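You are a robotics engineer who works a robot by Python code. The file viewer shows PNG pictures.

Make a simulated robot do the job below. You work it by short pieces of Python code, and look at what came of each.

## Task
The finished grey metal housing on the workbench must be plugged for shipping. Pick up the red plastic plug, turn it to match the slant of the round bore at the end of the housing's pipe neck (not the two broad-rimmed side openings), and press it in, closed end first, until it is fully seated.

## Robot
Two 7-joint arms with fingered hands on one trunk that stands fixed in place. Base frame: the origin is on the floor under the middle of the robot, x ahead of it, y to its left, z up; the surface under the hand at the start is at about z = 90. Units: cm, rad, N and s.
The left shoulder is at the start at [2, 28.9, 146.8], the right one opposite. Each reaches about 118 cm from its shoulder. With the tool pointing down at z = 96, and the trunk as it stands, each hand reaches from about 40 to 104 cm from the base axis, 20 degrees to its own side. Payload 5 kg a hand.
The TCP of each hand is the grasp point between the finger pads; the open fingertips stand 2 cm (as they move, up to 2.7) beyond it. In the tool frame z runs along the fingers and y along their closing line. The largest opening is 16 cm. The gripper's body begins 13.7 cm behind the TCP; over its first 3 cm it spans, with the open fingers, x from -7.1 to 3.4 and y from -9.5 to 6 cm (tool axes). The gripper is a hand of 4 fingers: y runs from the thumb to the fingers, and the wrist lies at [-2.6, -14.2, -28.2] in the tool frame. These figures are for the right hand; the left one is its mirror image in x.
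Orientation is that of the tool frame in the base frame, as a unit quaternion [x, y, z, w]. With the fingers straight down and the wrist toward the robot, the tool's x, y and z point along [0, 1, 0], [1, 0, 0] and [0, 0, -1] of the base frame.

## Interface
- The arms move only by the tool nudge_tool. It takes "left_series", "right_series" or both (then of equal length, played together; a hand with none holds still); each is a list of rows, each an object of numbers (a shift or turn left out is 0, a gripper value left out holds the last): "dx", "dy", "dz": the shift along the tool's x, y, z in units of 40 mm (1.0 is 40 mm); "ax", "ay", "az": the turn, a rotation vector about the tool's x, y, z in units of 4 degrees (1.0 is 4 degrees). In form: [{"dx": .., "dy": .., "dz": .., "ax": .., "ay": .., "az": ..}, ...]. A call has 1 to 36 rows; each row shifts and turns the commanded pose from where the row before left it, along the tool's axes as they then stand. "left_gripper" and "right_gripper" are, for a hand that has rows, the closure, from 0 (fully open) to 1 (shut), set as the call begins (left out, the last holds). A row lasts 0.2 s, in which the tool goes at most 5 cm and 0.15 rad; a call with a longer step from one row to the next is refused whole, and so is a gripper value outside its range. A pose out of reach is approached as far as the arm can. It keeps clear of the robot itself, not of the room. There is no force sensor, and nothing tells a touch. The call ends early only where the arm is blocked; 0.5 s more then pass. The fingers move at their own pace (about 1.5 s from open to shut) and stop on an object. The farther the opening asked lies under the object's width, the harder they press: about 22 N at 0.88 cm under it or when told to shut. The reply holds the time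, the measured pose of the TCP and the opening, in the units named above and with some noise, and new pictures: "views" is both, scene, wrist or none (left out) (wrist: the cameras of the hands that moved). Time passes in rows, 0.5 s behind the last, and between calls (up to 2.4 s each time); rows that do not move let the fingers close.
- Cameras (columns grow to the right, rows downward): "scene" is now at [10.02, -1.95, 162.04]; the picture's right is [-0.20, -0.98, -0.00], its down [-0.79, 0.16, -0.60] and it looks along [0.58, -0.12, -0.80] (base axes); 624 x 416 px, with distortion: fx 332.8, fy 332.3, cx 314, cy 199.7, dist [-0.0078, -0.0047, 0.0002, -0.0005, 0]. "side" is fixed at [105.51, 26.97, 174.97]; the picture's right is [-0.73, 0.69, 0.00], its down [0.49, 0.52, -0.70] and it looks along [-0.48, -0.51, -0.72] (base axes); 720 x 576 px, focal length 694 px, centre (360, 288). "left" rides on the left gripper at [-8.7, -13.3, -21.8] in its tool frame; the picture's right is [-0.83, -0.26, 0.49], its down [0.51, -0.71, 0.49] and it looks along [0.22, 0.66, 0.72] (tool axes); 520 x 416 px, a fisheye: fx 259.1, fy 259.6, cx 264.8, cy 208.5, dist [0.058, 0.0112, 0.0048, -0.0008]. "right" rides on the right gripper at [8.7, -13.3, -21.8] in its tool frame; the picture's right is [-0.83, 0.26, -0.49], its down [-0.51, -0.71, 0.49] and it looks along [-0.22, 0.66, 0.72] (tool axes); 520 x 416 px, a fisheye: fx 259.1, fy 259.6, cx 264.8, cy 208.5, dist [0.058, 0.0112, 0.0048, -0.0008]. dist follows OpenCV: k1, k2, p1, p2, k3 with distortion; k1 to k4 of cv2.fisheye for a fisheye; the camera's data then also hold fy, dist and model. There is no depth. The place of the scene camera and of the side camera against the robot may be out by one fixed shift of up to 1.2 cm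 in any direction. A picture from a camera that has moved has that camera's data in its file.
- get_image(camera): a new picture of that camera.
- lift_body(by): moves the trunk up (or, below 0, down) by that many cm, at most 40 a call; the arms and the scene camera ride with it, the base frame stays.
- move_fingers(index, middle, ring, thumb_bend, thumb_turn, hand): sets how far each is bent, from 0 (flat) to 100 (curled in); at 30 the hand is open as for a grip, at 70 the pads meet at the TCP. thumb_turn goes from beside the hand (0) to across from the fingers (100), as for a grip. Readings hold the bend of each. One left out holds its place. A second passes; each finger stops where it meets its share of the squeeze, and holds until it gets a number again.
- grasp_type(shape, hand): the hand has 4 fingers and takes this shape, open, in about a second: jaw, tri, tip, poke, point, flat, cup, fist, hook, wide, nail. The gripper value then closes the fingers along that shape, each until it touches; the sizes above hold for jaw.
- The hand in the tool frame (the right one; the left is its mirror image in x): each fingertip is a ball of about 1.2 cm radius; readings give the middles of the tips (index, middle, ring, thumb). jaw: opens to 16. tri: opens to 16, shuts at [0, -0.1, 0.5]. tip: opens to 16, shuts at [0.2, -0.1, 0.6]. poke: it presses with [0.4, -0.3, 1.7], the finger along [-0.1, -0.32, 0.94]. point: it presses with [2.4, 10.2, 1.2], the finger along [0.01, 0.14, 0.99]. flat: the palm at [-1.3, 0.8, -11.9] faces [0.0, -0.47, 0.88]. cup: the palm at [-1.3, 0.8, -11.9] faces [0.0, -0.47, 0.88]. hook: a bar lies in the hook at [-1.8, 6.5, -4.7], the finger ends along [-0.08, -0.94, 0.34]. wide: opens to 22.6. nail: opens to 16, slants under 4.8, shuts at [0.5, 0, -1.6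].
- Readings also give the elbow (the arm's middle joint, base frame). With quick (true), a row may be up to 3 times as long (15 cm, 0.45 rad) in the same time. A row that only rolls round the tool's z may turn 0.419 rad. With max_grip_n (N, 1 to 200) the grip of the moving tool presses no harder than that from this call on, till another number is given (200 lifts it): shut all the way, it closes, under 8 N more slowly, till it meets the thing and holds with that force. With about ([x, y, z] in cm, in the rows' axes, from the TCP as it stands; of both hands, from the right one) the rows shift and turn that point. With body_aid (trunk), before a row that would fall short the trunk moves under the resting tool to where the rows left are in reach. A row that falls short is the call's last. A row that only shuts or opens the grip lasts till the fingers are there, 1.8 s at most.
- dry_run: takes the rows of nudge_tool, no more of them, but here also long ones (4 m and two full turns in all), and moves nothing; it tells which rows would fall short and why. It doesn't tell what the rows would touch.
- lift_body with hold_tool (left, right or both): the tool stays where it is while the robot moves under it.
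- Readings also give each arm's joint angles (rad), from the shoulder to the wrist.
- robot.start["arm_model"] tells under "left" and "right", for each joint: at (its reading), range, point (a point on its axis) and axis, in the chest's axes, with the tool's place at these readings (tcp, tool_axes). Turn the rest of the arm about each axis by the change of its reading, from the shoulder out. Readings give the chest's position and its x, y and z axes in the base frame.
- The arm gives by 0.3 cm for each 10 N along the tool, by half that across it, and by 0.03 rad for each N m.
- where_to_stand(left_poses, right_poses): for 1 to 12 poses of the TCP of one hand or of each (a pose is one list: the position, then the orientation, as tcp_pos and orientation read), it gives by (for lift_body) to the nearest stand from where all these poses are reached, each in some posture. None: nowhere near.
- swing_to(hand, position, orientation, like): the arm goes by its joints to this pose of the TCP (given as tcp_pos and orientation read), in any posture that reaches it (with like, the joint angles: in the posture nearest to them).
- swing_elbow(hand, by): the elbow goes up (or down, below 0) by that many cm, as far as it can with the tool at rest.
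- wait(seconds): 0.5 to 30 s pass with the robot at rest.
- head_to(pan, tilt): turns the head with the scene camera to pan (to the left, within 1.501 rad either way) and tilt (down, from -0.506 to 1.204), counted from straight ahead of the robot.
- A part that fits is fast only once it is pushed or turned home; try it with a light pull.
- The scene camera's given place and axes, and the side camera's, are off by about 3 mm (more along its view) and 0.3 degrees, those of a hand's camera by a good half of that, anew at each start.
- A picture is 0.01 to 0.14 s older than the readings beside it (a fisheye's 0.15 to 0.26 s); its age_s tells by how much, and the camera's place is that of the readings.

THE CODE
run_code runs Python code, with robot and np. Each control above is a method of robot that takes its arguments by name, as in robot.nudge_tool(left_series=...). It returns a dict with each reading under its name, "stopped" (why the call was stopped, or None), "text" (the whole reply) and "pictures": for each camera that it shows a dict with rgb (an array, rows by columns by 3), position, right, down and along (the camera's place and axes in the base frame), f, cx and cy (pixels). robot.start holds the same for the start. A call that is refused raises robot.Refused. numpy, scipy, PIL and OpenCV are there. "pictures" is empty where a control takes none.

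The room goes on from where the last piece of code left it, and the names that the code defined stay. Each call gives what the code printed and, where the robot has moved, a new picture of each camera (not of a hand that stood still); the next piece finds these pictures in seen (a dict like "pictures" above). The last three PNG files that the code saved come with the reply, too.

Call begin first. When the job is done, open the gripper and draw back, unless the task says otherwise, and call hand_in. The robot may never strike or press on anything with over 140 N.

Request:
begin()

```text
The code runs in /workdir/runs/start0.
t: 0.0
left_tcp_pos: [72.76, 17.84, 123.16]
left_orientation: [0.708, 0.706, 0.0, -0.002]
left_opening: 15.94
left_shape: jaw
left_bend: [30.0, 30.0, 30.0, 30.0, 97.0]
left_fingertips: [[-1.07, 9.07, 0.53], [1.97, 9.18, 0.59], [4.85, 9.37, 0.04], [0.03, -9.3, 0.37]]
left_joint angles: [2.562, -0.166, 0.052, 1.883, 0.284, -0.024, -0.112]
left_elbow: [29.08, 21.18, 181.86]
right_tcp_pos: [54.76, -42.46, 128.29]
right_orientation: [0.708, 0.706, 0.0, -0.001]
right_opening: 15.97
right_shape: jaw
right_bend: [30.0, 30.0, 30.0, 30.0, 97.0]
right_fingertips: [[1.05, 9.09, 0.48], [-1.9, 9.19, 0.62], [-4.87, 9.27, -0.07], [0.03, -9.34, 0.29]]
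right_joint angles: [2.979, 0.307, -0.283, 2.288, -0.26, 0.003, -0.155]
right_elbow: [11.85, -43.47, 188.02]
trunk travel left (down, up): [-47.0, 22.0]
chest position: [0.97, -0.26, 146.76]
chest axes: [[1.0, -0.0004, -0.0065], [0.0004, 1.0, 0.0018], [0.0065, -0.0018, 1.0]]
head pan, tilt: [-0.204, 0.925]
at 0 s; pictures: scene, right, left, side
```

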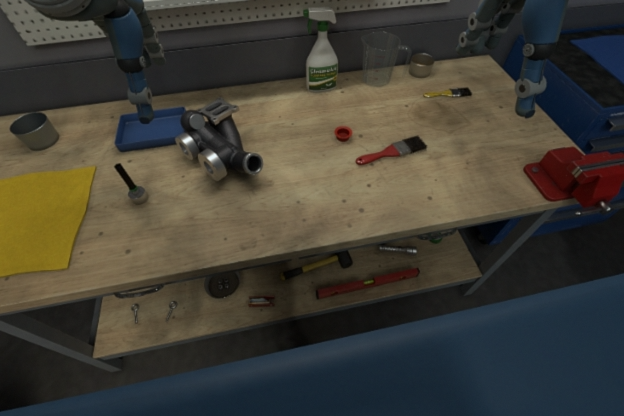

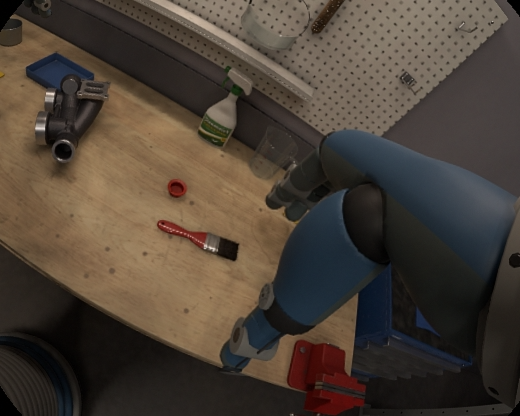

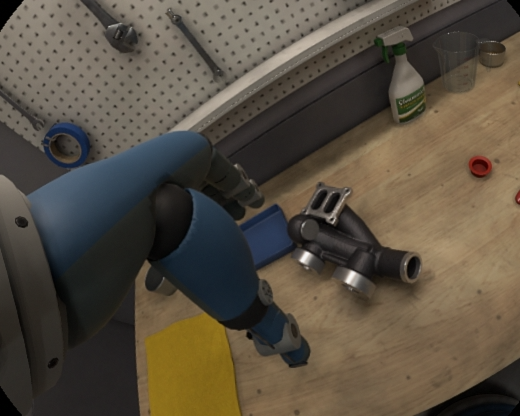

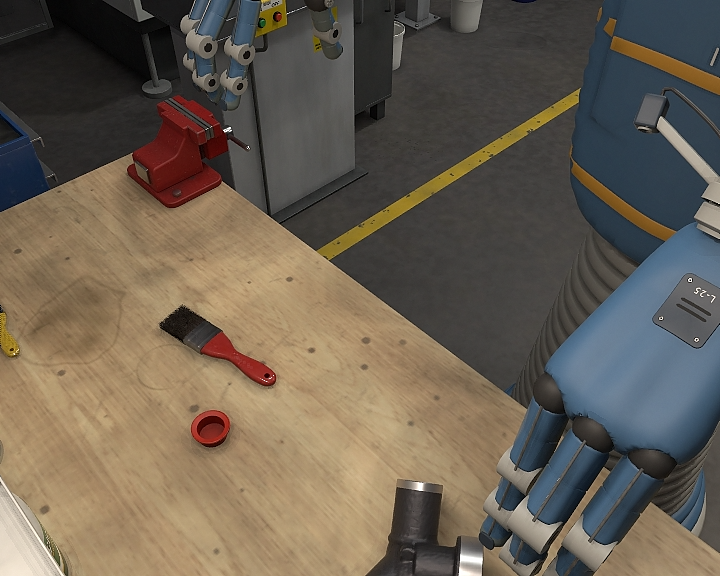

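```python
import cv2, json
from PIL import Image
from scipy.spatial.transform import Rotation as R
st=robot.start
print(st.keys())
for k,p in st['pictures'].items():
    print(k,{a:(b if a!='rgb' else b.shape) for a,b in p.items()})
print(st['arm_model'])
def crop(p,x0,y0,x1,y1,s=6,name='c.png'):
    im=p['rgb'][y0:y1,x0:x1]
    im=cv2.resize(im,None,fx=s,fy=s,interpolation=cv2.INTER_CUBIC)
    Image.fromarray(im).save(name); return im
P=st['pictures']
crop(P['scene'],160,80,380,200,5,'a.png')
crop(P['side'],160,380,520,576,3,'b.png')
crop(P['left'],270,140,510,320,5,'c.png')
```

```text
dict_keys(['stopped', 'text', 't', 'left_tcp_pos', 'left_orientation', 'left_opening', 'left_shape', 'left_bend', 'left_fingertips', 'left_joint angles', 'left_elbow', 'right_tcp_pos', 'right_orientation', 'right_opening', 'right_shape', 'right_bend', 'right_fingertips', 'right_joint angles', 'right_elbow', 'trunk travel left (down, up)', 'chest position', 'chest axes', 'head pan, tilt', 'pictures', 'arm_model'])
scene {'position': array([ 10.02,  -1.95, 162.04]), 'right': array([-2.025e-01, -9.793e-01, -5.000e-04]), 'down': array([-0.7858,  0.1628, -0.5967]), 'along': array([ 0.5844, -0.1205, -0.8025]), 'f': 332.8, 'cx': 314.0, 'cy': 199.7, 'fy': 332.3, 'dist': array([-0.0078, -0.0047,  0.0002, -0.0005,  0.    ]), 'model': 'radial', 'age_s': 0.027, 'rgb': (416, 624, 3)}
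right {'position': array([ 41.5 , -33.87, 150.31]), 'right': array([ 0.2575, -0.8352,  0.486 ]), 'down': array([-0.7105, -0.5045, -0.4905]), 'along': array([ 0.6549, -0.219 , -0.7233]), 'f': 259.1, 'cx': 264.8, 'cy': 208.5, 'fy': 259.6, 'dist': array([ 0.058 ,  0.0112,  0.0048, -0.0008]), 'model': 'fisheye', 'age_s': 0.174, 'rgb': (416, 520, 3)}
left {'position': array([ 59.34,   9.36, 144.96]), 'right': array([-0.2599, -0.8332, -0.4881]), 'down': array([-0.7095,  0.5077, -0.4889]), 'along': array([ 0.6552,  0.2192, -0.723 ]), 'f': 259.1, 'cx': 264.8, 'cy': 208.5, 'fy': 259.6, 'dist': array([ 0.058 ,  0.0112,  0.0048, -0.0008]), 'model': 'fisheye', 'age_s': 0.229, 'rgb': (416, 520, 3)}
side {'position': array([105.51,  26.97, 174.97]), 'right': array([-0.726 ,  0.6877,  0.    ]), 'down': array([ 0.492 ,  0.5194, -0.6987]), 'along': array([-0.4805, -0.5073, -0.7154]), 'f': 693.5, 'cx': 360.0, 'cy': 288.0, 'age_s': 0.028, 'rgb': (576, 720, 3)}
{'left': {'at': [2.56179, -0.16511, 0.05184, 1.88251, 0.28501, -0.02426, -0.11222], 'range': [[-1.15192, 2.96706], [-0.40143, 2.56563], [-2.56563, 2.56563], [0.03491, 2.51327], [-2.86234, 2.86234], [-2.00713, 2.00713], [-3.00197, 3.00197]], 'point': [[1.05, 21.09, 0.06], [1.05, 29.17, 0.05], [8.22, 26.99, 11.17], [27.86, 21.71, 35.22], [38.84, 21.12, 27.11], [56.52, 21.13, 5.31], [59.88, 21.12, 0.96]], 'axis': [[0.0, -1.0, 0.0018], [-0.8401, 0.001, 0.5424], [-0.535, 0.1629, -0.829], [0.1326, 0.9853, 0.108], [-0.6301, -0.0003, 0.7765], [0.0878, -0.9936, 0.0709], [-0.6112, 0.0024, 0.7915]], 'slides': [False, False, False, False, False, False, False], 'tcp': [71.1, 18.41, -22.71], 'tool_axes': [[0.0007, 1.0, -0.0025], [0.9999, -0.0007, 0.0118], [0.0118, -0.0025, -0.9999]]}, 'right': {'at': [2.9784, 0.3077, -0.28205, 2.28743, -0.25936, 0.00419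, -0.15464], 'range': [[-1.15192, 2.96706], [-0.40143, 2.56563], [-2.56563, 2.56563], [0.03491, 2.51327], [-2.86234, 2.86234], [-2.00713, 2.00713], [-3.00197, 3.00197]], 'point': [[1.05, -20.56, 0.14], [1.05, -28.64, 0.15], [3.04, -32.68, 12.79], [10.94, -43.03, 41.47], [21.48, -44.45, 32.91], [38.54, -44.52, 10.62], [41.9, -44.54, 6.27]], 'axis': [[0.0, -1.0, 0.0018], [0.9878, -0.0003, -0.156], [0.1487, -0.3011, 0.9419], [0.3203, 0.9158, 0.2423], [0.6078, -0.0025, -0.7941], [-0.1232, -0.9882, -0.0912], [0.6111, -0.0032, -0.7915]], 'slides': [False, False, False, False, False, False, False], 'tcp': [53.12, -41.98, -17.41], 'tool_axes': [[0.0013, 1.0, -0.003], [0.9999, -0.0012, 0.0117], [0.0117, -0.003, -0.9999]]}}
at 0 s; pictures: a.png, b.png, c.png
```

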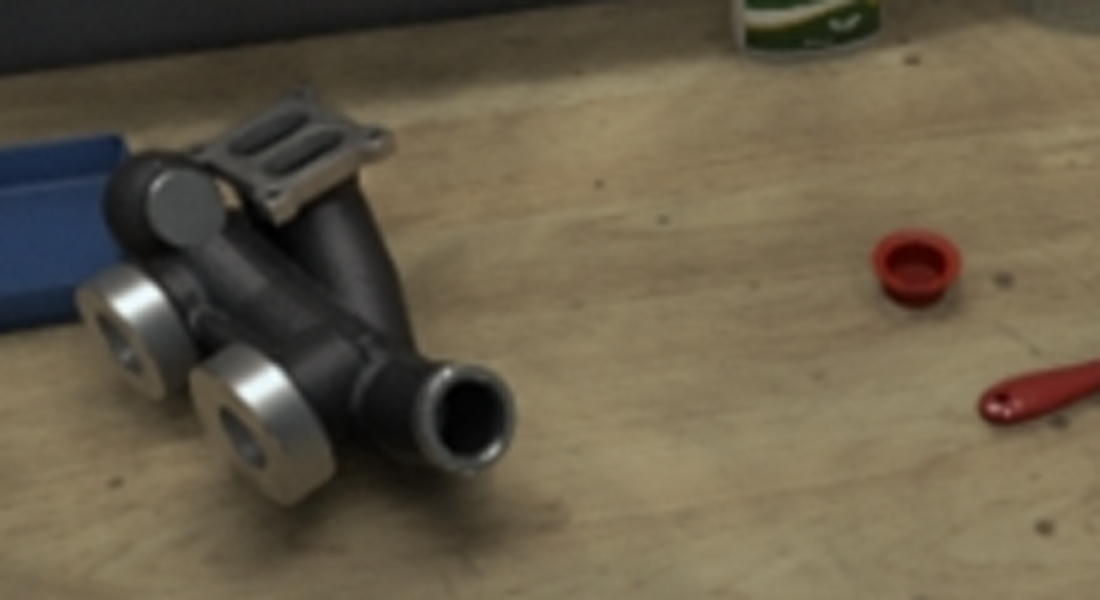

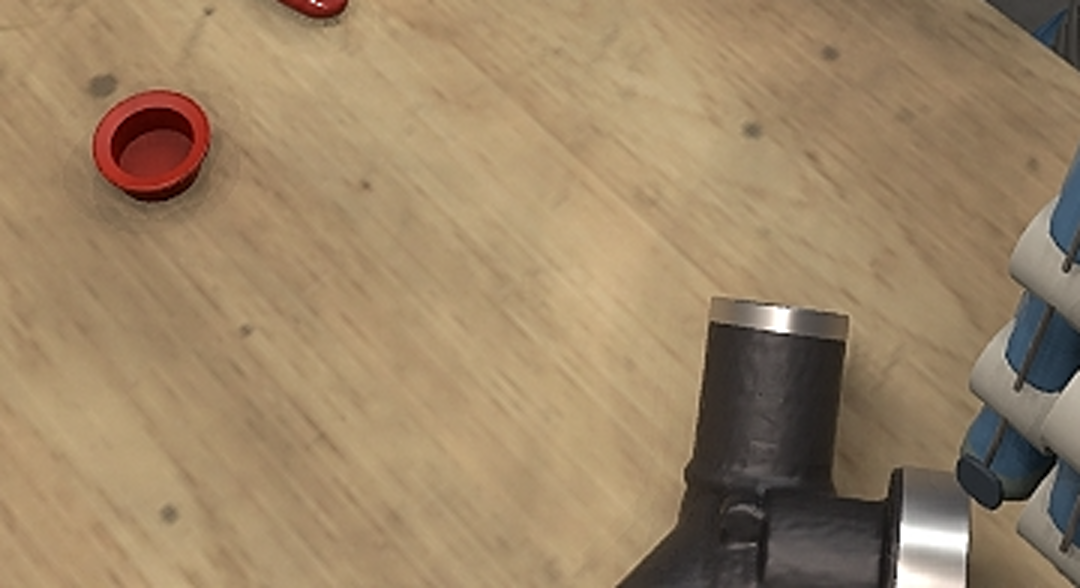

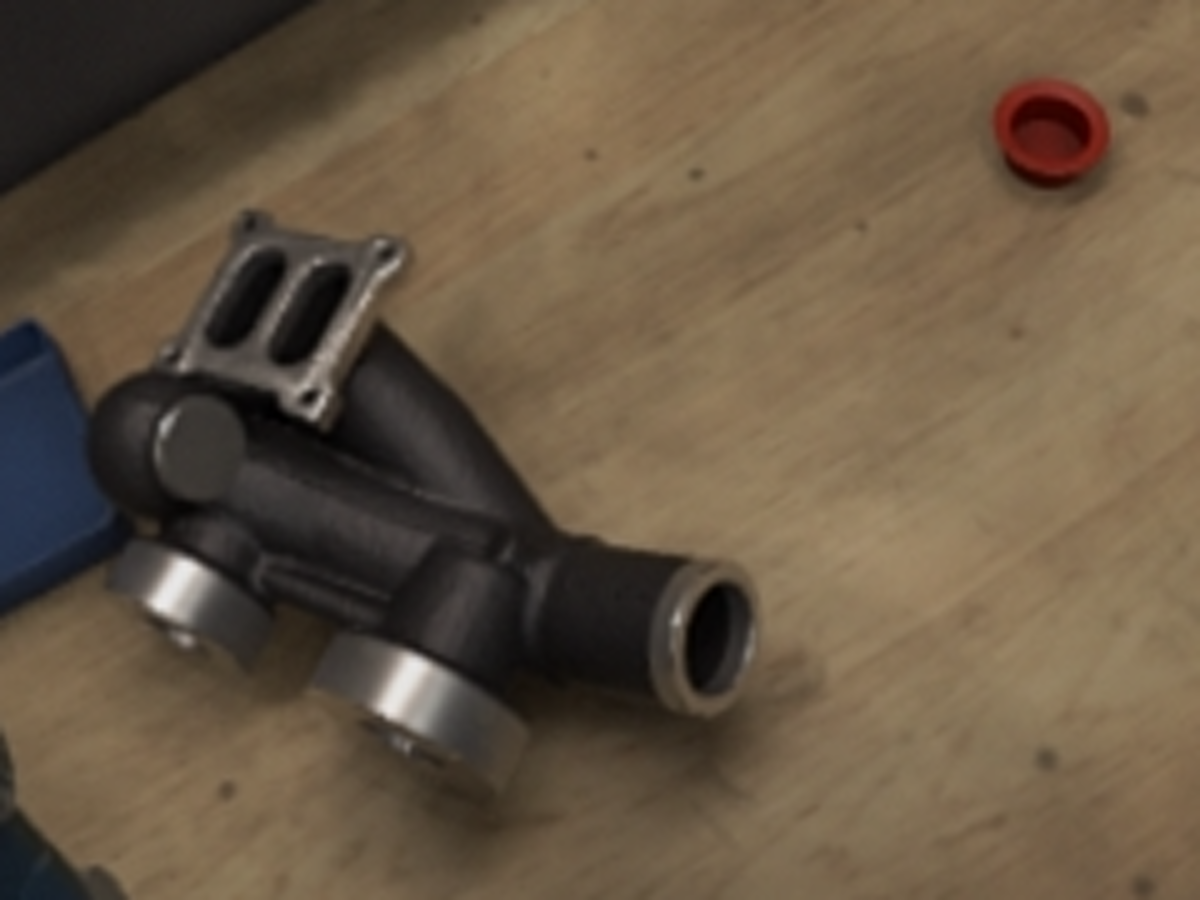

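```python
def camR(p): 
    M=np.array([p['right'],p['down'],p['along']],float)
    U,S,Vt=np.linalg.svd(M); return U@Vt
def proj(p,X):
    X=np.atleast_2d(np.array(X,float)); c=(X-np.array(p['position']))@camR(p).T
    fx=p['f']; fy=p.get('fy',fx); m=p.get('model')
    if m=='fisheye':
        r=np.hypot(c[:,0],c[:,1]); th=np.arctan2(r,c[:,2]); k=p['dist']
        td=th*(1+k[0]*th**2+k[1]*th**4+k[2]*th**6+k[3]*th**8)
        x=c[:,0]/np.maximum(r,1e-9)*td; y=c[:,1]/np.maximum(r,1e-9)*td
    else:
        x=c[:,0]/c[:,2]; y=c[:,1]/c[:,2]
        if m=='radial':
            k1,k2,p1,p2,k3=p['dist']; r2=x*x+y*y; g=1+k1*r2+k2*r2**2+k3*r2**3
            x,y=x*g+2*p1*x*y+p2*(r2+2*x*x), y*g+p1*(r2+2*y*y)+2*p2*x*y
    return np.stack([fx*x+p['cx'],fy*y+p['cy']],1)
def ray(p,u,v):
    fx=p['f']; fy=p.get('fy',fx); m=p.get('model')
    x=(u-p['cx'])/fx; y=(v-p['cy'])/fy
    if m=='fisheye':
        td=np.hypot(x,y); k=p['dist']; th=td
        for _ in range(30):
            th=td/(1+k[0]*th**2+k[1]*th**4+k[2]*th**6+k[3]*th**8)
        d=np.array([x/td*np.sin(th),y/td*np.sin(th),np.cos(th)])
    else:
        if m=='radial':
            K=np.array([[fx,0,p['cx']],[0,fy,p['cy']],[0,0,1]])
            x,y=cv2.undistortPoints(np.array([[[u,v]]],float),K,np.array(p['dist']))[0,0]
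        d=np.array([x,y,1.]); d/=np.linalg.norm(d)
    return np.array(p['position'],float), camR(p).T@d
def tri(obs):
    A=np.zeros((3,3)); b=np.zeros(3); rs=[ray(*o) for o in obs]
    for o,d in rs:
        M=np.eye(3)-np.outer(d,d); A+=M; b+=M@o
    X=np.linalg.solve(A,b)
    return X,[round(float(np.linalg.norm(np.cross(X-o,d))),2) for o,d in rs]
def onz(p,u,v,z):
    o,d=ray(p,u,v); return o+d*(z-o[2])/d[2]
def cv(x,y,x0,y0,s): return (x0+(x+.5)/s-.5, y0+(y+.5)/s-.5)
np.set_printoptions(precision=3,suppress=True)
crop(P['right'],20,60,220,220,6,'a.png')
obs=[(P['scene'],*cv(917,263,160,80,5)),(P['side'],*cv(152,141,160,380,3)),(P['left'],*cv(1051,127,270,140,5)),(P['right'],177,187)]
print('plug',tri(obs)); print(tri(obs[2:]), tri(obs[:2]))
obs=[(P['scene'],*cv(467,417,160,80,5)),(P['side'],*cv(781,305,160,380,3)),(P['left'],*cv(714,637,270,140,5)),(P['right'],64,151)]
print('bore',tri(obs)); print(tri(obs[2:]), tri(obs[:2]))
# spots on table
obs=[(P['scene'],*cv(1003,279,160,80,5)),(P['side'],*cv(103,85,160,380,3)),(P['left'],*cv(1133,103,270,140,5))]
print('spot',tri(obs))
obs=[(P['scene'],*cv(1045,526,160,80,5)),(P['left'],*cv(1045,760,270,140,5))]
```

```text
plug (array([ 84.019, -25.945,  92.596]), [0.35, 0.28, 0.59, 0.11])
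(array([ 84.548, -25.843,  91.807]), [0.07, 0.07]) (array([ 83.841, -26.172,  92.761]), [0.08, 0.08])
bore (array([71.625,  1.577, 98.085]), [0.08, 0.41, 0.53, 0.35])
(array([72.202,  1.828, 97.069]), [0.06, 0.06]) (array([71.308,  1.536, 98.35 ]), [0.07, 0.07])
spot (array([ 83.49 , -31.399,  90.782]), [0.41, 0.31, 0.65])
at 0 s; pictures: a.png
```

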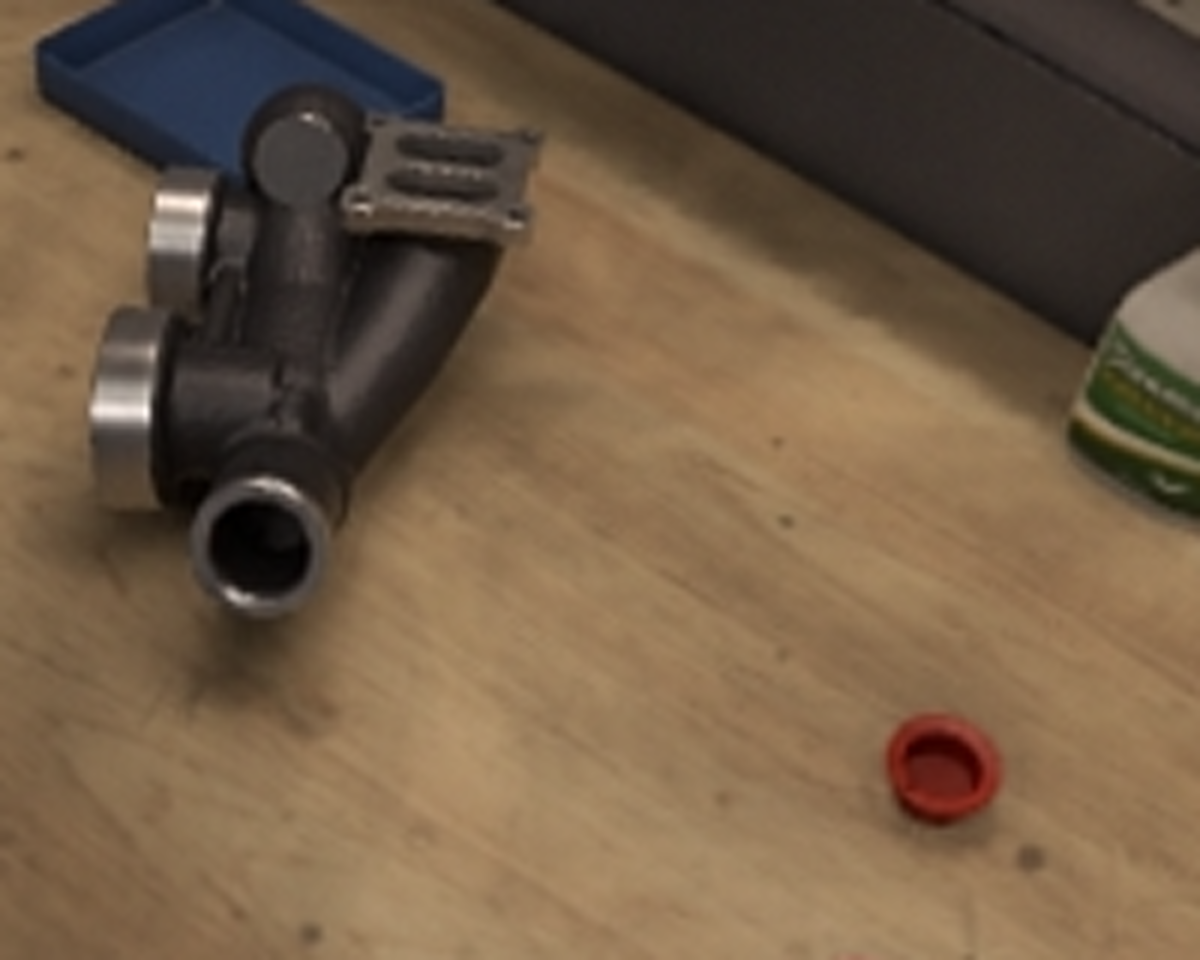

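```python
S=P['scene']
for n,(u,v) in dict(back1=(300,78),back2=(100,104),back3=(488,56),front1=(300,253),front2=(20,312),front3=(570,203),bottle=(322,88),jug=(377,82),brushH=(360,161),brushE=(423,143),vise=(530,170),tool=(138,197),tray1=(118,148),tray2=(186,112)).items():
    print(n,onz(S,u,v,90.8))
last=dict(st)
def upd(r):
    global last
    for k,v in r.items():
        if k not in('pictures',): last[k]=v
    if r.get('stopped'): print('STOPPED',r['stopped'])
    return r
def pose(h): return np.array(last[h+'_tcp_pos'],float), R.from_quat(last[h+'_orientation'])
def rows_to(p0,R0,p1,R1,step=3.0,astep=0.1,n=None,ease=True):
    p1=np.array(p1,float); rv=(R0.inv()*R1).as_rotvec()
    if n is None: n=max(1,int(np.ceil(max(np.linalg.norm(p1-p0)/step,np.linalg.norm(rv)/astep))))
    rows=[]
    for i in range(n):
        Ri=R0*R.from_rotvec(rv*i/n)
        d=Ri.inv().apply((p1-p0)/n)/4; a=np.degrees(rv/n)/4
        rows.append(dict(dx=float(d[0]),dy=float(d[1]),dz=float(d[2]),ax=float(a[0]),ay=float(a[1]),az=float(a[2])))
    return rows
def goto(h,p,Rt=None,step=3.0,astep=0.1,dry=False,quiet=False,**kw):
    p0,R0=pose(h); Rt=R0 if Rt is None else Rt
    rows=rows_to(p0,R0,p,Rt,step,astep)
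    if dry:
        r=robot.dry_run(**{h+'_series':rows[:36]}); print(r['text']); return r
    for i in range(0,len(rows),36):
        r=upd(robot.nudge_tool(**{h+'_series':rows[i:i+36]},**kw))
        if r.get('stopped'): break
    p2,R2=pose(h)
    if not quiet: print(h,'at',p2,'err',p2-np.array(p),'ang',np.degrees((Rt.inv()*R2).as_rotvec()),'open',last[h+'_opening'])
    return r
def frame(z,y):
    z=np.array(z,float); z/=np.linalg.norm(z); y=np.array(y,float); y-=z*(y@z); y/=np.linalg.norm(y)
    return R.from_matrix(np.stack([np.cross(y,z),y,z],1))
def img(c):
    r=robot.get_image(camera=c); upd(r); return r['pictures'][c]
r=robot.get_image(camera='side'); print(r.keys()); print(r['text'])
```

```text
back1 [117.566 -18.915  90.8  ]
back2 [116.694  50.648  90.8  ]
back3 [117.5   -94.564  90.8  ]
front1 [47.05  -6.167 90.8  ]
front2 [45.223 55.323 90.8  ]
front3 [ 46.987 -79.28   90.8  ]
bottle [109.946 -25.497  90.8  ]
jug [109.471 -45.84   90.8  ]
brushH [ 72.992 -28.664  90.8  ]
brushE [ 76.34  -49.697  90.8  ]
vise [ 59.746 -75.561  90.8  ]
tool [72.396 33.522 90.8  ]
tray1 [93.08  41.498 90.8  ]
tray2 [106.198  21.665  90.8  ]
dict_keys(['stopped', 'text', 'taken', 'pictures'])
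taken
at 0 s; pictures: none, as the robot has not moved
```

```python
L=lambda x,y:(P['left'],*cv(x,y,270,140,5)); Rr=lambda x,y:(P['right'],*cv(x,y,20,60,6)); Sc=lambda x,y:(P['scene'],*cv(x,y,160,80,5))
print('boss',tri([L(200,448),Rr(300,160)]))
print('fl1',tri([L(309,398),Rr(360,208)]))
print('fl2',tri([L(386,254),Rr(515,215)]))
print('fl3',tri([L(250,223),Rr(528,138)]))
print('fl4',tri([L(172,356),Rr(378,123)]))
r=upd(robot.grasp_type(shape='tri',hand='right'))
Rd=frame([0,0,-1],[1,0,0])
goto('right',[78,-28,112],Rd)
print(last['text'])
```

```text
boss (array([ 88.127,  15.407, 100.49 ]), [0.18, 0.18])
fl1 (array([ 87.269,  10.551, 100.841]), [0.25, 0.25])
fl2 (array([ 91.283,   4.81 , 101.242]), [0.11, 0.11])
fl3 (array([ 97.022,   8.945, 100.585]), [0.14, 0.14])
fl4 (array([ 92.687,  14.754, 100.681]), [0.25, 0.25])
right at [ 77.96 -27.88 112.54] err [-0.04  0.12  0.54] ang [-0.162 -0.162  0.081] open 15.76
t: 4.5
left_tcp_pos: [72.72, 17.89, 123.18]
left_orientation: [0.708, 0.706, 0.0, -0.002]
left_opening: 15.94
left_shape: jaw
left_bend: [30.0, 30.0, 30.0, 30.0, 97.0]
left_fingertips: [[-1.07, 9.07, 0.53], [1.97, 9.18, 0.59], [4.85, 9.37, 0.04], [0.03, -9.3, 0.37]]
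left_joint angles: [2.569, -0.169, 0.054, 1.888, 0.286, -0.023, -0.11]
left_elbow: [28.78, 21.19, 181.95]
right_tcp_pos: [77.96, -27.88, 112.54]
right_orientation: [0.708, 0.707, 0.0, 0.002]
right_opening: 15.76
right_shape: tri
right_bend: [31.0, 30.0, 95.0, 30.0, 97.0]
right_fingertips: [[1.49, 9.08, 0.47], [-1.53, 9.24, 0.57], [-4.52, -1.07, -8.69], [0.03, -9.34, 0.29]]
right_joint angles: [2.307, 0.024, -0.009, 1.74, -0.051, 0.091, 0.023]
right_elbow: [37.21, -29.89, 174.56]
right joints allow a turn about the tool's z of: [0.524, -2.094]
trunk travel left (down, up): [-47.0, 22.0]
chest position: [1.04, -0.16, 146.74]
chest axes: [[1.0, 0.0, -0.0081], [0.0, 1.0, 0.0007], [0.0081, -0.0007, 1.0]]
head pan, tilt: [-0.204, 0.925]
at 5 s; pictures: scene, right, side
```

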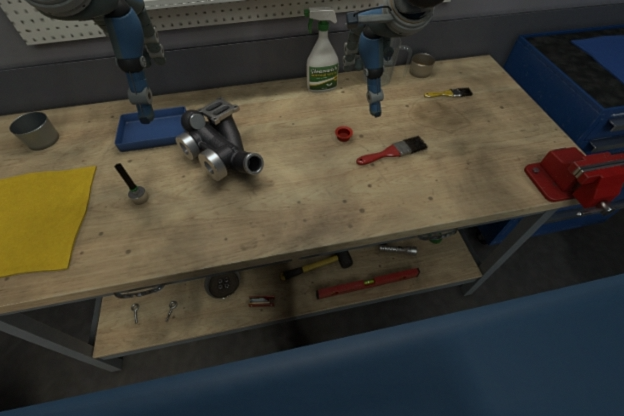

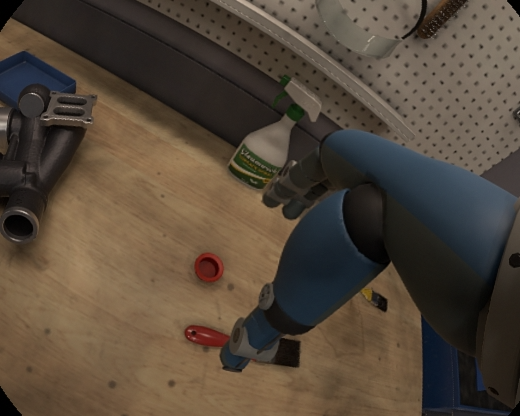

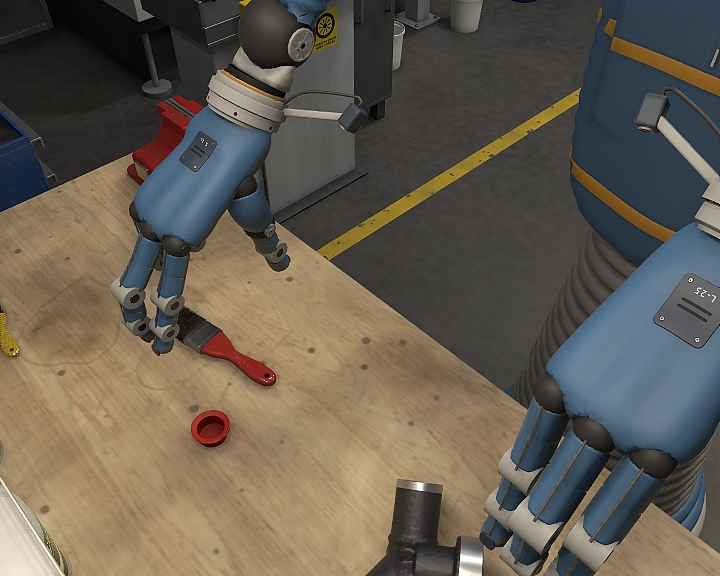

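```python
DS=[]
def snap(cams=('right',),n=1,tag=''):
    out={}
    for c in cams:
        ps=[robot.get_image(camera=c)['pictures'][c] for _ in range(n)]
        p=dict(ps[-1]); p['rgb']=np.mean([q['rgb'].astype(np.float32) for q in ps],0).round().astype(np.uint8)
        for k in('position','right','down','along'): p[k]=np.mean([q[k] for q in ps],0)
        p['cam']=c; p['tag']=tag
        if c in('left','right'): p['tcp']=pose(c)
        DS.append(p); out[c]=p
    return out
def around(p,X,w=40,s=6):
    u,v=proj(p,X)[0]; x0=int(round(u))-w; y0=int(round(v))-w
    M=np.array([[s,0,-x0*s+(s-1)/2],[0,s,-y0*s+(s-1)/2]],float)
    return cv2.warpAffine(p['rgb'],M,(2*w*s,2*w*s),flags=cv2.INTER_CUBIC),(x0,y0,s)
def mosaic(ims,name,cols=3):
    h=max(i.shape[0] for i in ims); w=max(i.shape[1] for i in ims); rows=(len(ims)+cols-1)//cols
    M=np.zeros((h*rows,w*min(cols,len(ims)),3),np.uint8)
    for k,i in enumerate(ims): M[k//cols*h:k//cols*h+i.shape[0],k%cols*w:k%cols*w+i.shape[1]]=i
    Image.fromarray(M).save(name)
plug=np.array([84.4,-25.9,92.0])
def yaw(a): return R.from_euler('z',a,degrees=True)*Rd
ims=[]
for pos,a in [([84.4,-28,100],0),([84.4,-27,100],-45),([85,-26,100],25)]:
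    goto('right',pos,yaw(a)); upd(robot.wait(seconds=0.5))
    p=snap(n=3,tag='plug')['right']; ims.append(around(p,plug,35,6)[0]); print(p['position'])
mosaic(ims,'a.png')
print(last['text'])
```

```text
right at [ 84.25 -28.39  99.7 ] err [-0.15 -0.39 -0.3 ] ang [-0.243 -0.081  0.081] open 15.76
[ 71.01 -19.66 121.5 ]
right at [ 84.4  -26.83 100.12] err [0.   0.17 0.12] ang [ 0.044 -0.106  0.078] open 15.76
[ 81.2  -11.32 122.05]
right at [ 85.2  -26.31 100.09] err [ 0.2  -0.31  0.09] ang [0.062 0.097 0.25 ] open 15.76
[ 69.53 -24.08 121.93]
t: 13.2
left_tcp_pos: [72.66, 17.91, 122.96]
left_orientation: [0.708, 0.706, 0.001, -0.002]
left_opening: 15.94
left_shape: jaw
left_bend: [30.0, 30.0, 30.0, 30.0, 97.0]
left_fingertips: [[-1.07, 9.07, 0.53], [1.97, 9.18, 0.59], [4.85, 9.37, 0.04], [0.03, -9.3, 0.37]]
left_joint angles: [2.566, -0.168, 0.054, 1.892, 0.286, -0.017, -0.112]
left_elbow: [29.0, 21.4, 182.33]
right_tcp_pos: [85.17, -26.31, 100.12]
right_orientation: [0.54, 0.842, 0.003, -0.003]
right_opening: 15.76
right_shape: tri
right_bend: [31.0, 30.0, 95.0, 30.0, 97.0]
right_fingertips: [[1.49, 9.08, 0.47], [-1.53, 9.24, 0.57], [-4.52, -1.07, -8.69], [0.03, -9.34, 0.29]]
right_joint angles: [1.813, 0.482, 0.62, 1.299, -1.225, -0.225, 0.258]
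right_elbow: [42.4, -47.7, 153.78]
trunk travel left (down, up): [-47.0, 22.0]
chest position: [1.29, -0.31, 147.0]
chest axes: [[1.0, -0.0001, -0.0087], [0.0001, 1.0, 0.0016], [0.0087, -0.0016, 1.0]]
head pan, tilt: [-0.204, 0.925]
at 13 s; pictures: scene, right, side, a.png
```

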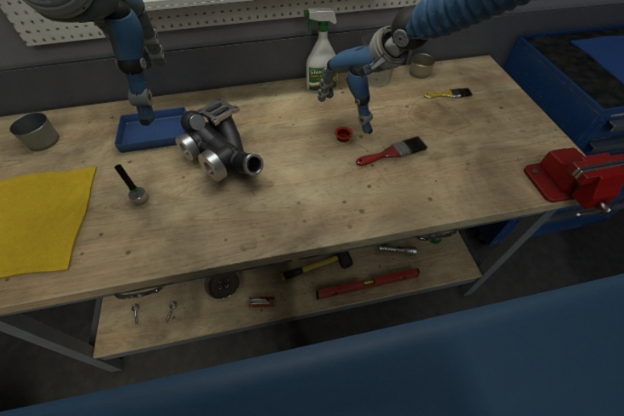

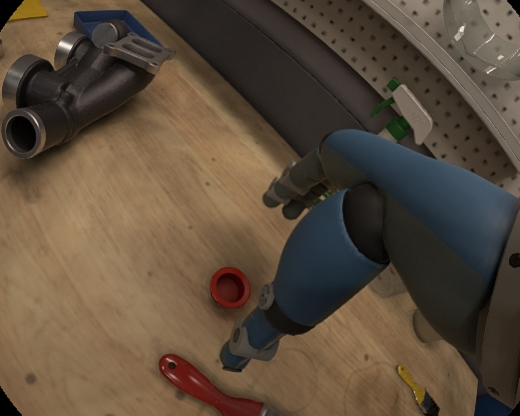

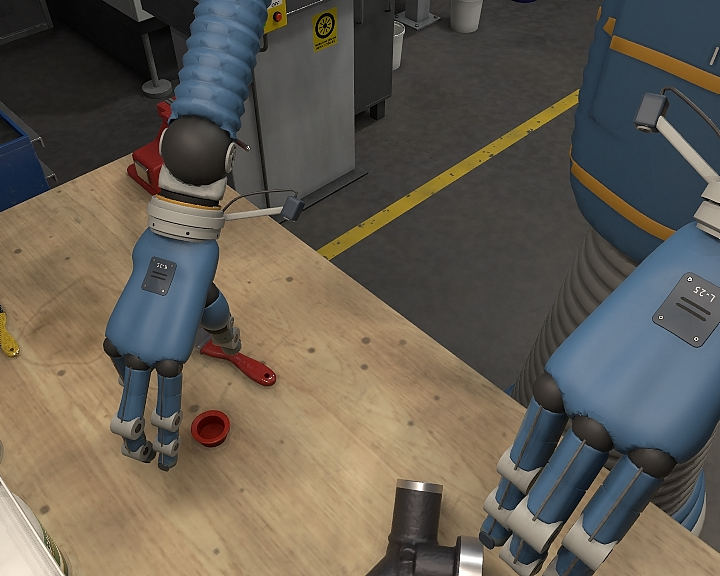

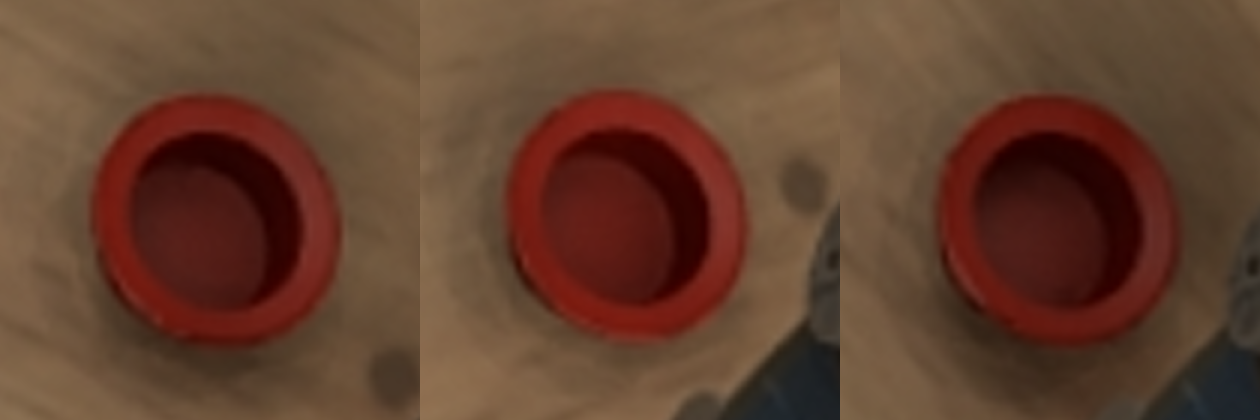

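```python
from scipy.optimize import least_squares
from scipy.ndimage import map_coordinates, gaussian_filter
def basis(n):
    n=np.array(n,float); n/=np.linalg.norm(n); a=np.cross([0,0,1],n) if abs(n[2])<0.95 else np.cross([0,1,0],n)
    a/=np.linalg.norm(a); return a,np.cross(n,a),n
def circ(c,n,r,N=72):
    a,b,n=basis(n); t=np.arange(N)*2*np.pi/N
    return np.array(c)+r*(np.outer(np.cos(t),a)+np.outer(np.sin(t),b))
def edges(p,c,n,r,chan,sign,w=3,N=72,thr=2):
    # sign +1: brighter outside
    uv=proj(p,circ(c,n,r,N)); tg=np.roll(uv,-1,0)-np.roll(uv,1,0); nr=np.stack([tg[:,1],-tg[:,0]],1); nr/=np.linalg.norm(nr,axis=1)[:,None]
    cen=uv.mean(0); nr*=np.sign(((uv-cen)*nr).sum(1))[:,None]
    I=gaussian_filter(chan(p['rgb'].astype(float)),0.5); s=np.arange(-w,w+.01,.1); out=[]
    for q,m in zip(uv,nr):
        pr=map_coordinates(I,[q[1]+s*m[1],q[0]+s*m[0]],order=3,mode='nearest'); g=np.gradient(pr,s)*sign if sign else abs(np.gradient(pr,s))
        k=np.argmax(g)
        if 0<k<len(s)-1 and g[k]>thr: out.append(q+s[k]*m)
    return np.array(out).reshape(-1,2)
def cres(p,E,c,n,r):
    uv=proj(p,circ(c,n,r,240)); d=E[:,None,:]-uv[None]; k=np.argmin((d**2).sum(2),1)
    tg=np.roll(uv,-1,0)-np.roll(uv,1,0); nr=np.stack([tg[:,1],-tg[:,0]],1); nr/=np.linalg.norm(nr,axis=1)[:,None]
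    return ((E-uv[k])*nr[k]).sum(1)
red=lambda a:a[...,0]; redness=lambda a:a[...,0]-1.3*a[...,1]; gray=lambda a:a.mean(2)
def overlay(p,X,circs,w=35,s=6,pts=None):
    im,(x0,y0,s)=around(p,X,w,s); im=im.copy()
    for C in circs:
        for u,v in proj(p,C): cv2.circle(im,(int(round((u-x0+.5)*s-.5)),int(round((v-y0+.5)*s-.5))),1,(0,255,0),-1)
    if pts is not None:
        for u,v in pts: cv2.circle(im,(int(round((u-x0+.5)*s-.5)),int(round((v-y0+.5)*s-.5))),1,(255,255,0),-1)
    return im
ps=DS[:3]+[P['left'],P['right']]
x=np.array([*plug,1.75,2.55]); up=[0,0,1]
for it in range(4):
    Ei=[edges(p,x[:3],up,x[3],red,1,w=3 if it<2 else 1.5) for p in ps]; Eo=[edges(p,x[:3],up,x[4],redness,-1,w=3 if it<2 else 1.5) for p in ps]
    f=lambda x:np.concatenate([cres(p,e,x[:3],up,x[3]) for p,e in zip(ps,Ei)]+[cres(p,e,x[:3],up,x[4]) for p,e in zip(ps,Eo)])
    s=least_squares(f,x,loss='soft_l1',f_scale=.4); x=s.x; print(x,np.std(s.fun))
plug=x[:3].copy()
mosaic([overlay(p,plug,[circ(plug,up,x[3]),circ(plug,up,x[4])]) for p in ps+[P['side']]],'a.png')
bore=np.array([72.2,1.83,97.1]); nb=np.array([-.58,-.66,.48])
Rins=frame(-nb,[.75,-.66,0.2])
print(robot.where_to_stand(right_poses=[[*bore,*Rins.as_quat()]])['text'])
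goto('right',bore+12*nb+[0,0,3],Rins,dry=True)
```

```text
[ 84.467 -26.026  91.732   1.931   2.772] 0.6682587482289493
[ 84.475 -26.041  91.701   1.943   2.782] 0.731465448779937
[ 84.467 -26.036  91.719   1.942   2.779] 0.6688921481314014
[ 84.467 -26.036  91.72    1.943   2.779] 0.6642541271611223
by: 0.0
every row is in reach
right fingertips at the last pose, as now bent (base frame): [[72.8, -10.1, 108.0], [72.4, -11.5, 105.4], [58.3, -13.0, 105.6], [57.8, -0.1, 103.9]]
at 13 s; pictures: scene, side, a.png
```

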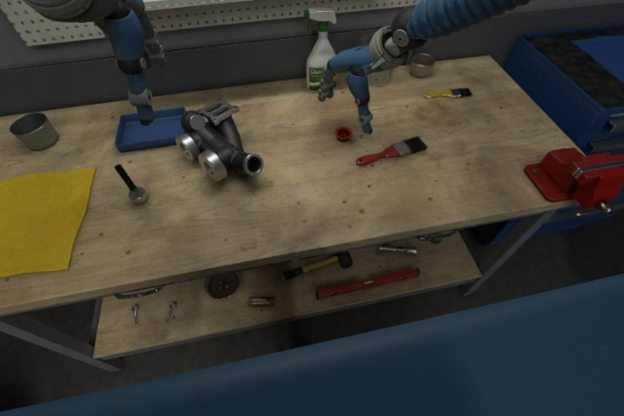

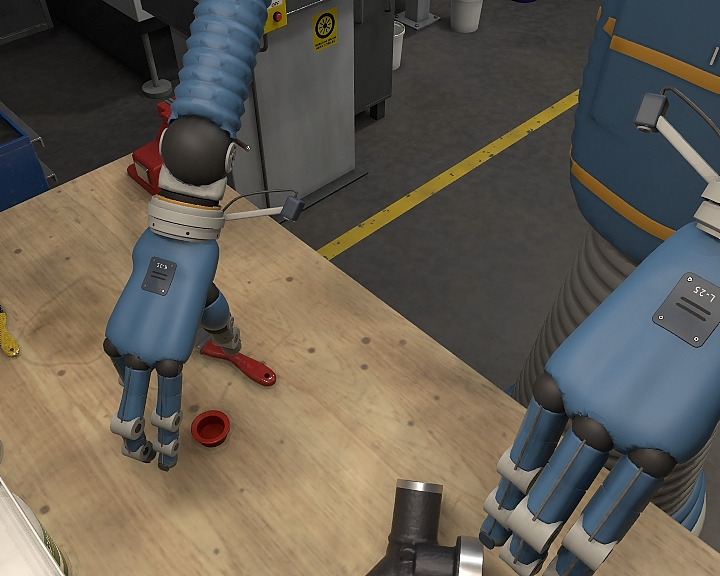

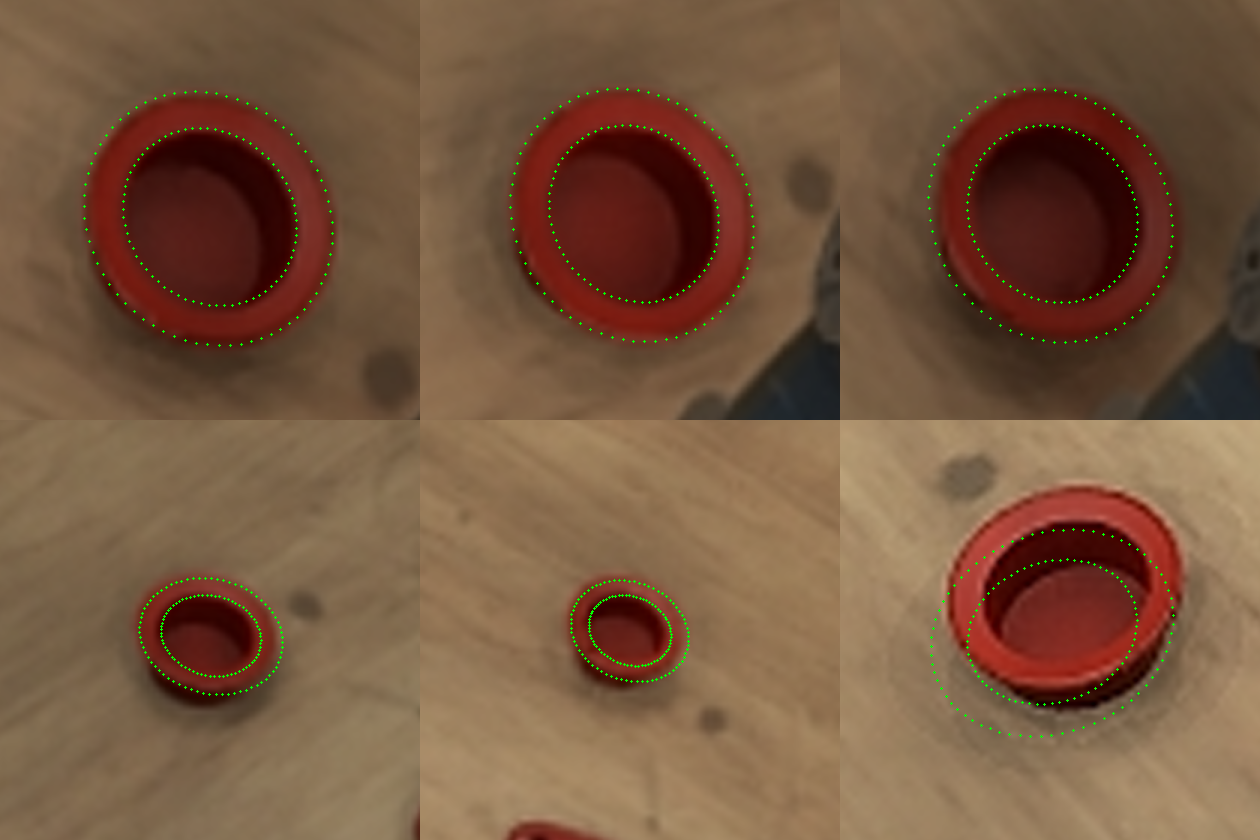

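```python
goto('right',[80,-25,109],yaw(15))
goto('right',bore+12*nb+[0,0,3],Rins); upd(robot.wait(seconds=0.5))
p=snap(n=3,tag='bore')['right']; print(p['position'])
Image.fromarray(around(p,bore,50,8)[0]).save('a.png')
print(last['text'])
```

```text
right at [ 79.72 -24.73 108.89] err [-0.28  0.27 -0.11] ang [-0.188 -0.433 -0.114] open 15.76
right at [ 65.09  -5.9  105.9 ] err [-0.15  0.19  0.04] ang [-0.264 -0.38  -0.039] open 15.76
[ 43.67  -8.54 122.02]
t: 20.2
left_tcp_pos: [72.72, 18.03, 123.05]
left_orientation: [0.708, 0.706, 0.0, -0.002]
left_opening: 15.94
left_shape: jaw
left_bend: [30.0, 30.0, 30.0, 30.0, 97.0]
left_fingertips: [[-1.07, 9.07, 0.53], [1.97, 9.18, 0.59], [4.85, 9.37, 0.04], [0.03, -9.3, 0.37]]
left_joint angles: [2.562, -0.169, 0.054, 1.887, 0.286, -0.019, -0.11]
left_elbow: [28.7, 21.09, 182.1]
right_tcp_pos: [65.1, -5.93, 105.94]
right_orientation: [0.752, 0.421, 0.48, -0.165]
right_opening: 15.76
right_shape: tri
right_bend: [31.0, 30.0, 95.0, 30.0, 97.0]
right_fingertips: [[1.49, 9.08, 0.47], [-1.53, 9.24, 0.57], [-4.52, -1.07, -8.69], [0.03, -9.34, 0.29]]
right_joint angles: [1.82, -0.049, 0.26, 2.128, 0.01, 1.574, 0.873]
right_elbow: [46.19, -25.91, 154.96]
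trunk travel left (down, up): [-47.0, 22.0]
chest position: [1.11, -0.04, 147.04]
chest axes: [[1.0, 0.0, -0.0076], [0.0, 1.0, 0.0], [0.0076, 0.0, 1.0]]
head pan, tilt: [-0.204, 0.925]
at 20 s; pictures: scene, right, side, a.png
```

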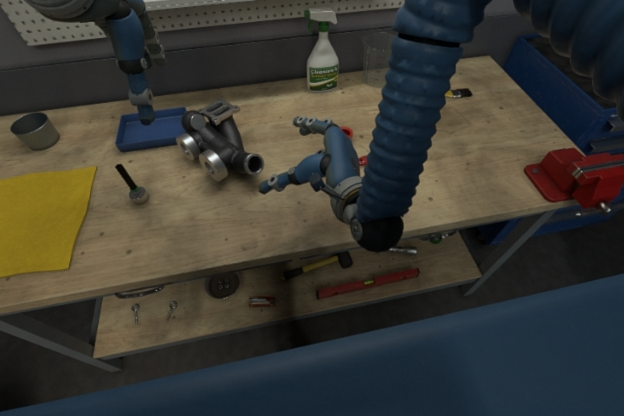

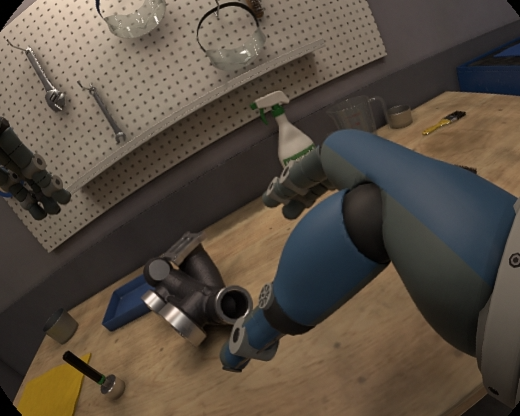

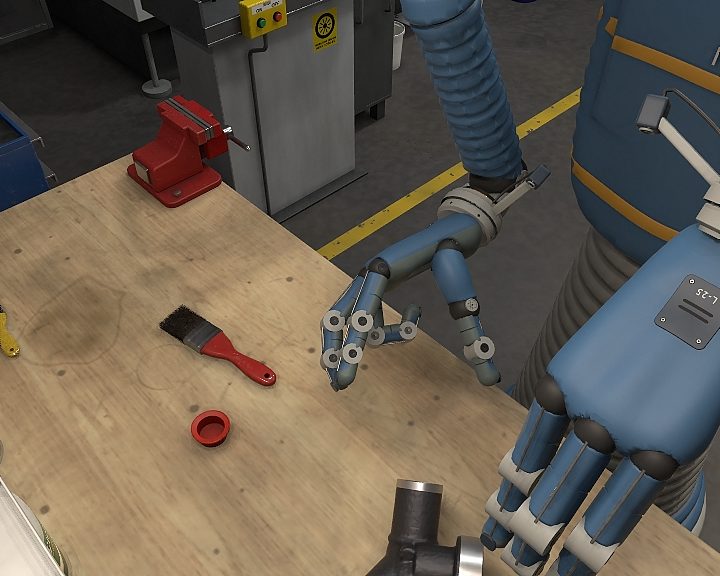

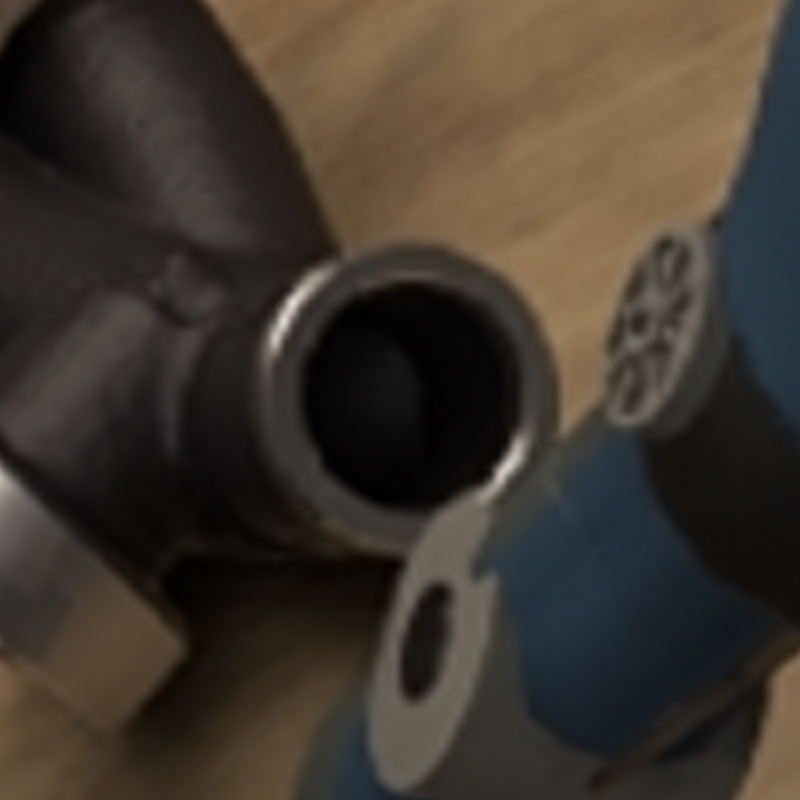

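```python
ims=[]
for pos,Rt in [([70,-9,101],Rins),([66,-13,101],frame([.3,.3,-.9],[1,-.2,0])),([70,-12,101],yaw(10)),([68,-12,103],yaw(-35))]:
    goto('right',pos,Rt); upd(robot.wait(seconds=0.5))
    p=snap(n=3,tag='bore')['right']; ims.append(around(p,bore,40,5)[0]); print(p['position'])
goto('right',[70,-24,108],Rd)
for pos,Rt in [([64,19,106],Rd),([64,17,106],yaw(-35))]:
    goto('left',pos,Rt); upd(robot.wait(seconds=0.5))
    p=snap(('left',),n=3,tag='bore')['left']; ims.append(around(p,bore,40,5)[0]); print(p['position'])
mosaic(ims,'a.png')
```

```text
right at [ 69.98  -8.69 100.66] err [-0.02  0.31 -0.34] ang [ 0.486  0.5   -0.069] open 15.76
[ 48.44 -11.47 116.58]
right at [ 66.15 -13.24 101.23] err [ 0.15 -0.24  0.23] ang [0.063 0.088 0.353] open 15.76
[ 48.86  -8.39 121.34]
right at [ 70.25 -11.86 101.01] err [0.25 0.14 0.01] ang [-0.161 -0.014 -0.301] open 15.76
[ 55.55  -5.91 122.88]
right at [ 68.1  -11.72 103.1 ] err [0.1  0.28 0.1 ] ang [ 0.155 -0.049  0.076] open 15.76
[ 62.23   2.96 124.98]
right at [ 69.85 -23.91 107.97] err [-0.15  0.09 -0.03] ang [-0.081 -0.243 -0.162] open 15.76
left at [ 64.02  18.96 106.25] err [ 0.02 -0.04  0.25] ang [0.162 0.162 0.162] open 15.94
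[ 50.76  10.13 128.06]
left at [ 63.87  17.15 106.11] err [-0.13  0.15  0.11] ang [-0.301 -0.415 -0.128] open 15.94
[ 47.91  17.74 127.81]
at 40 s; pictures: scene, right, left, side, a.png
```

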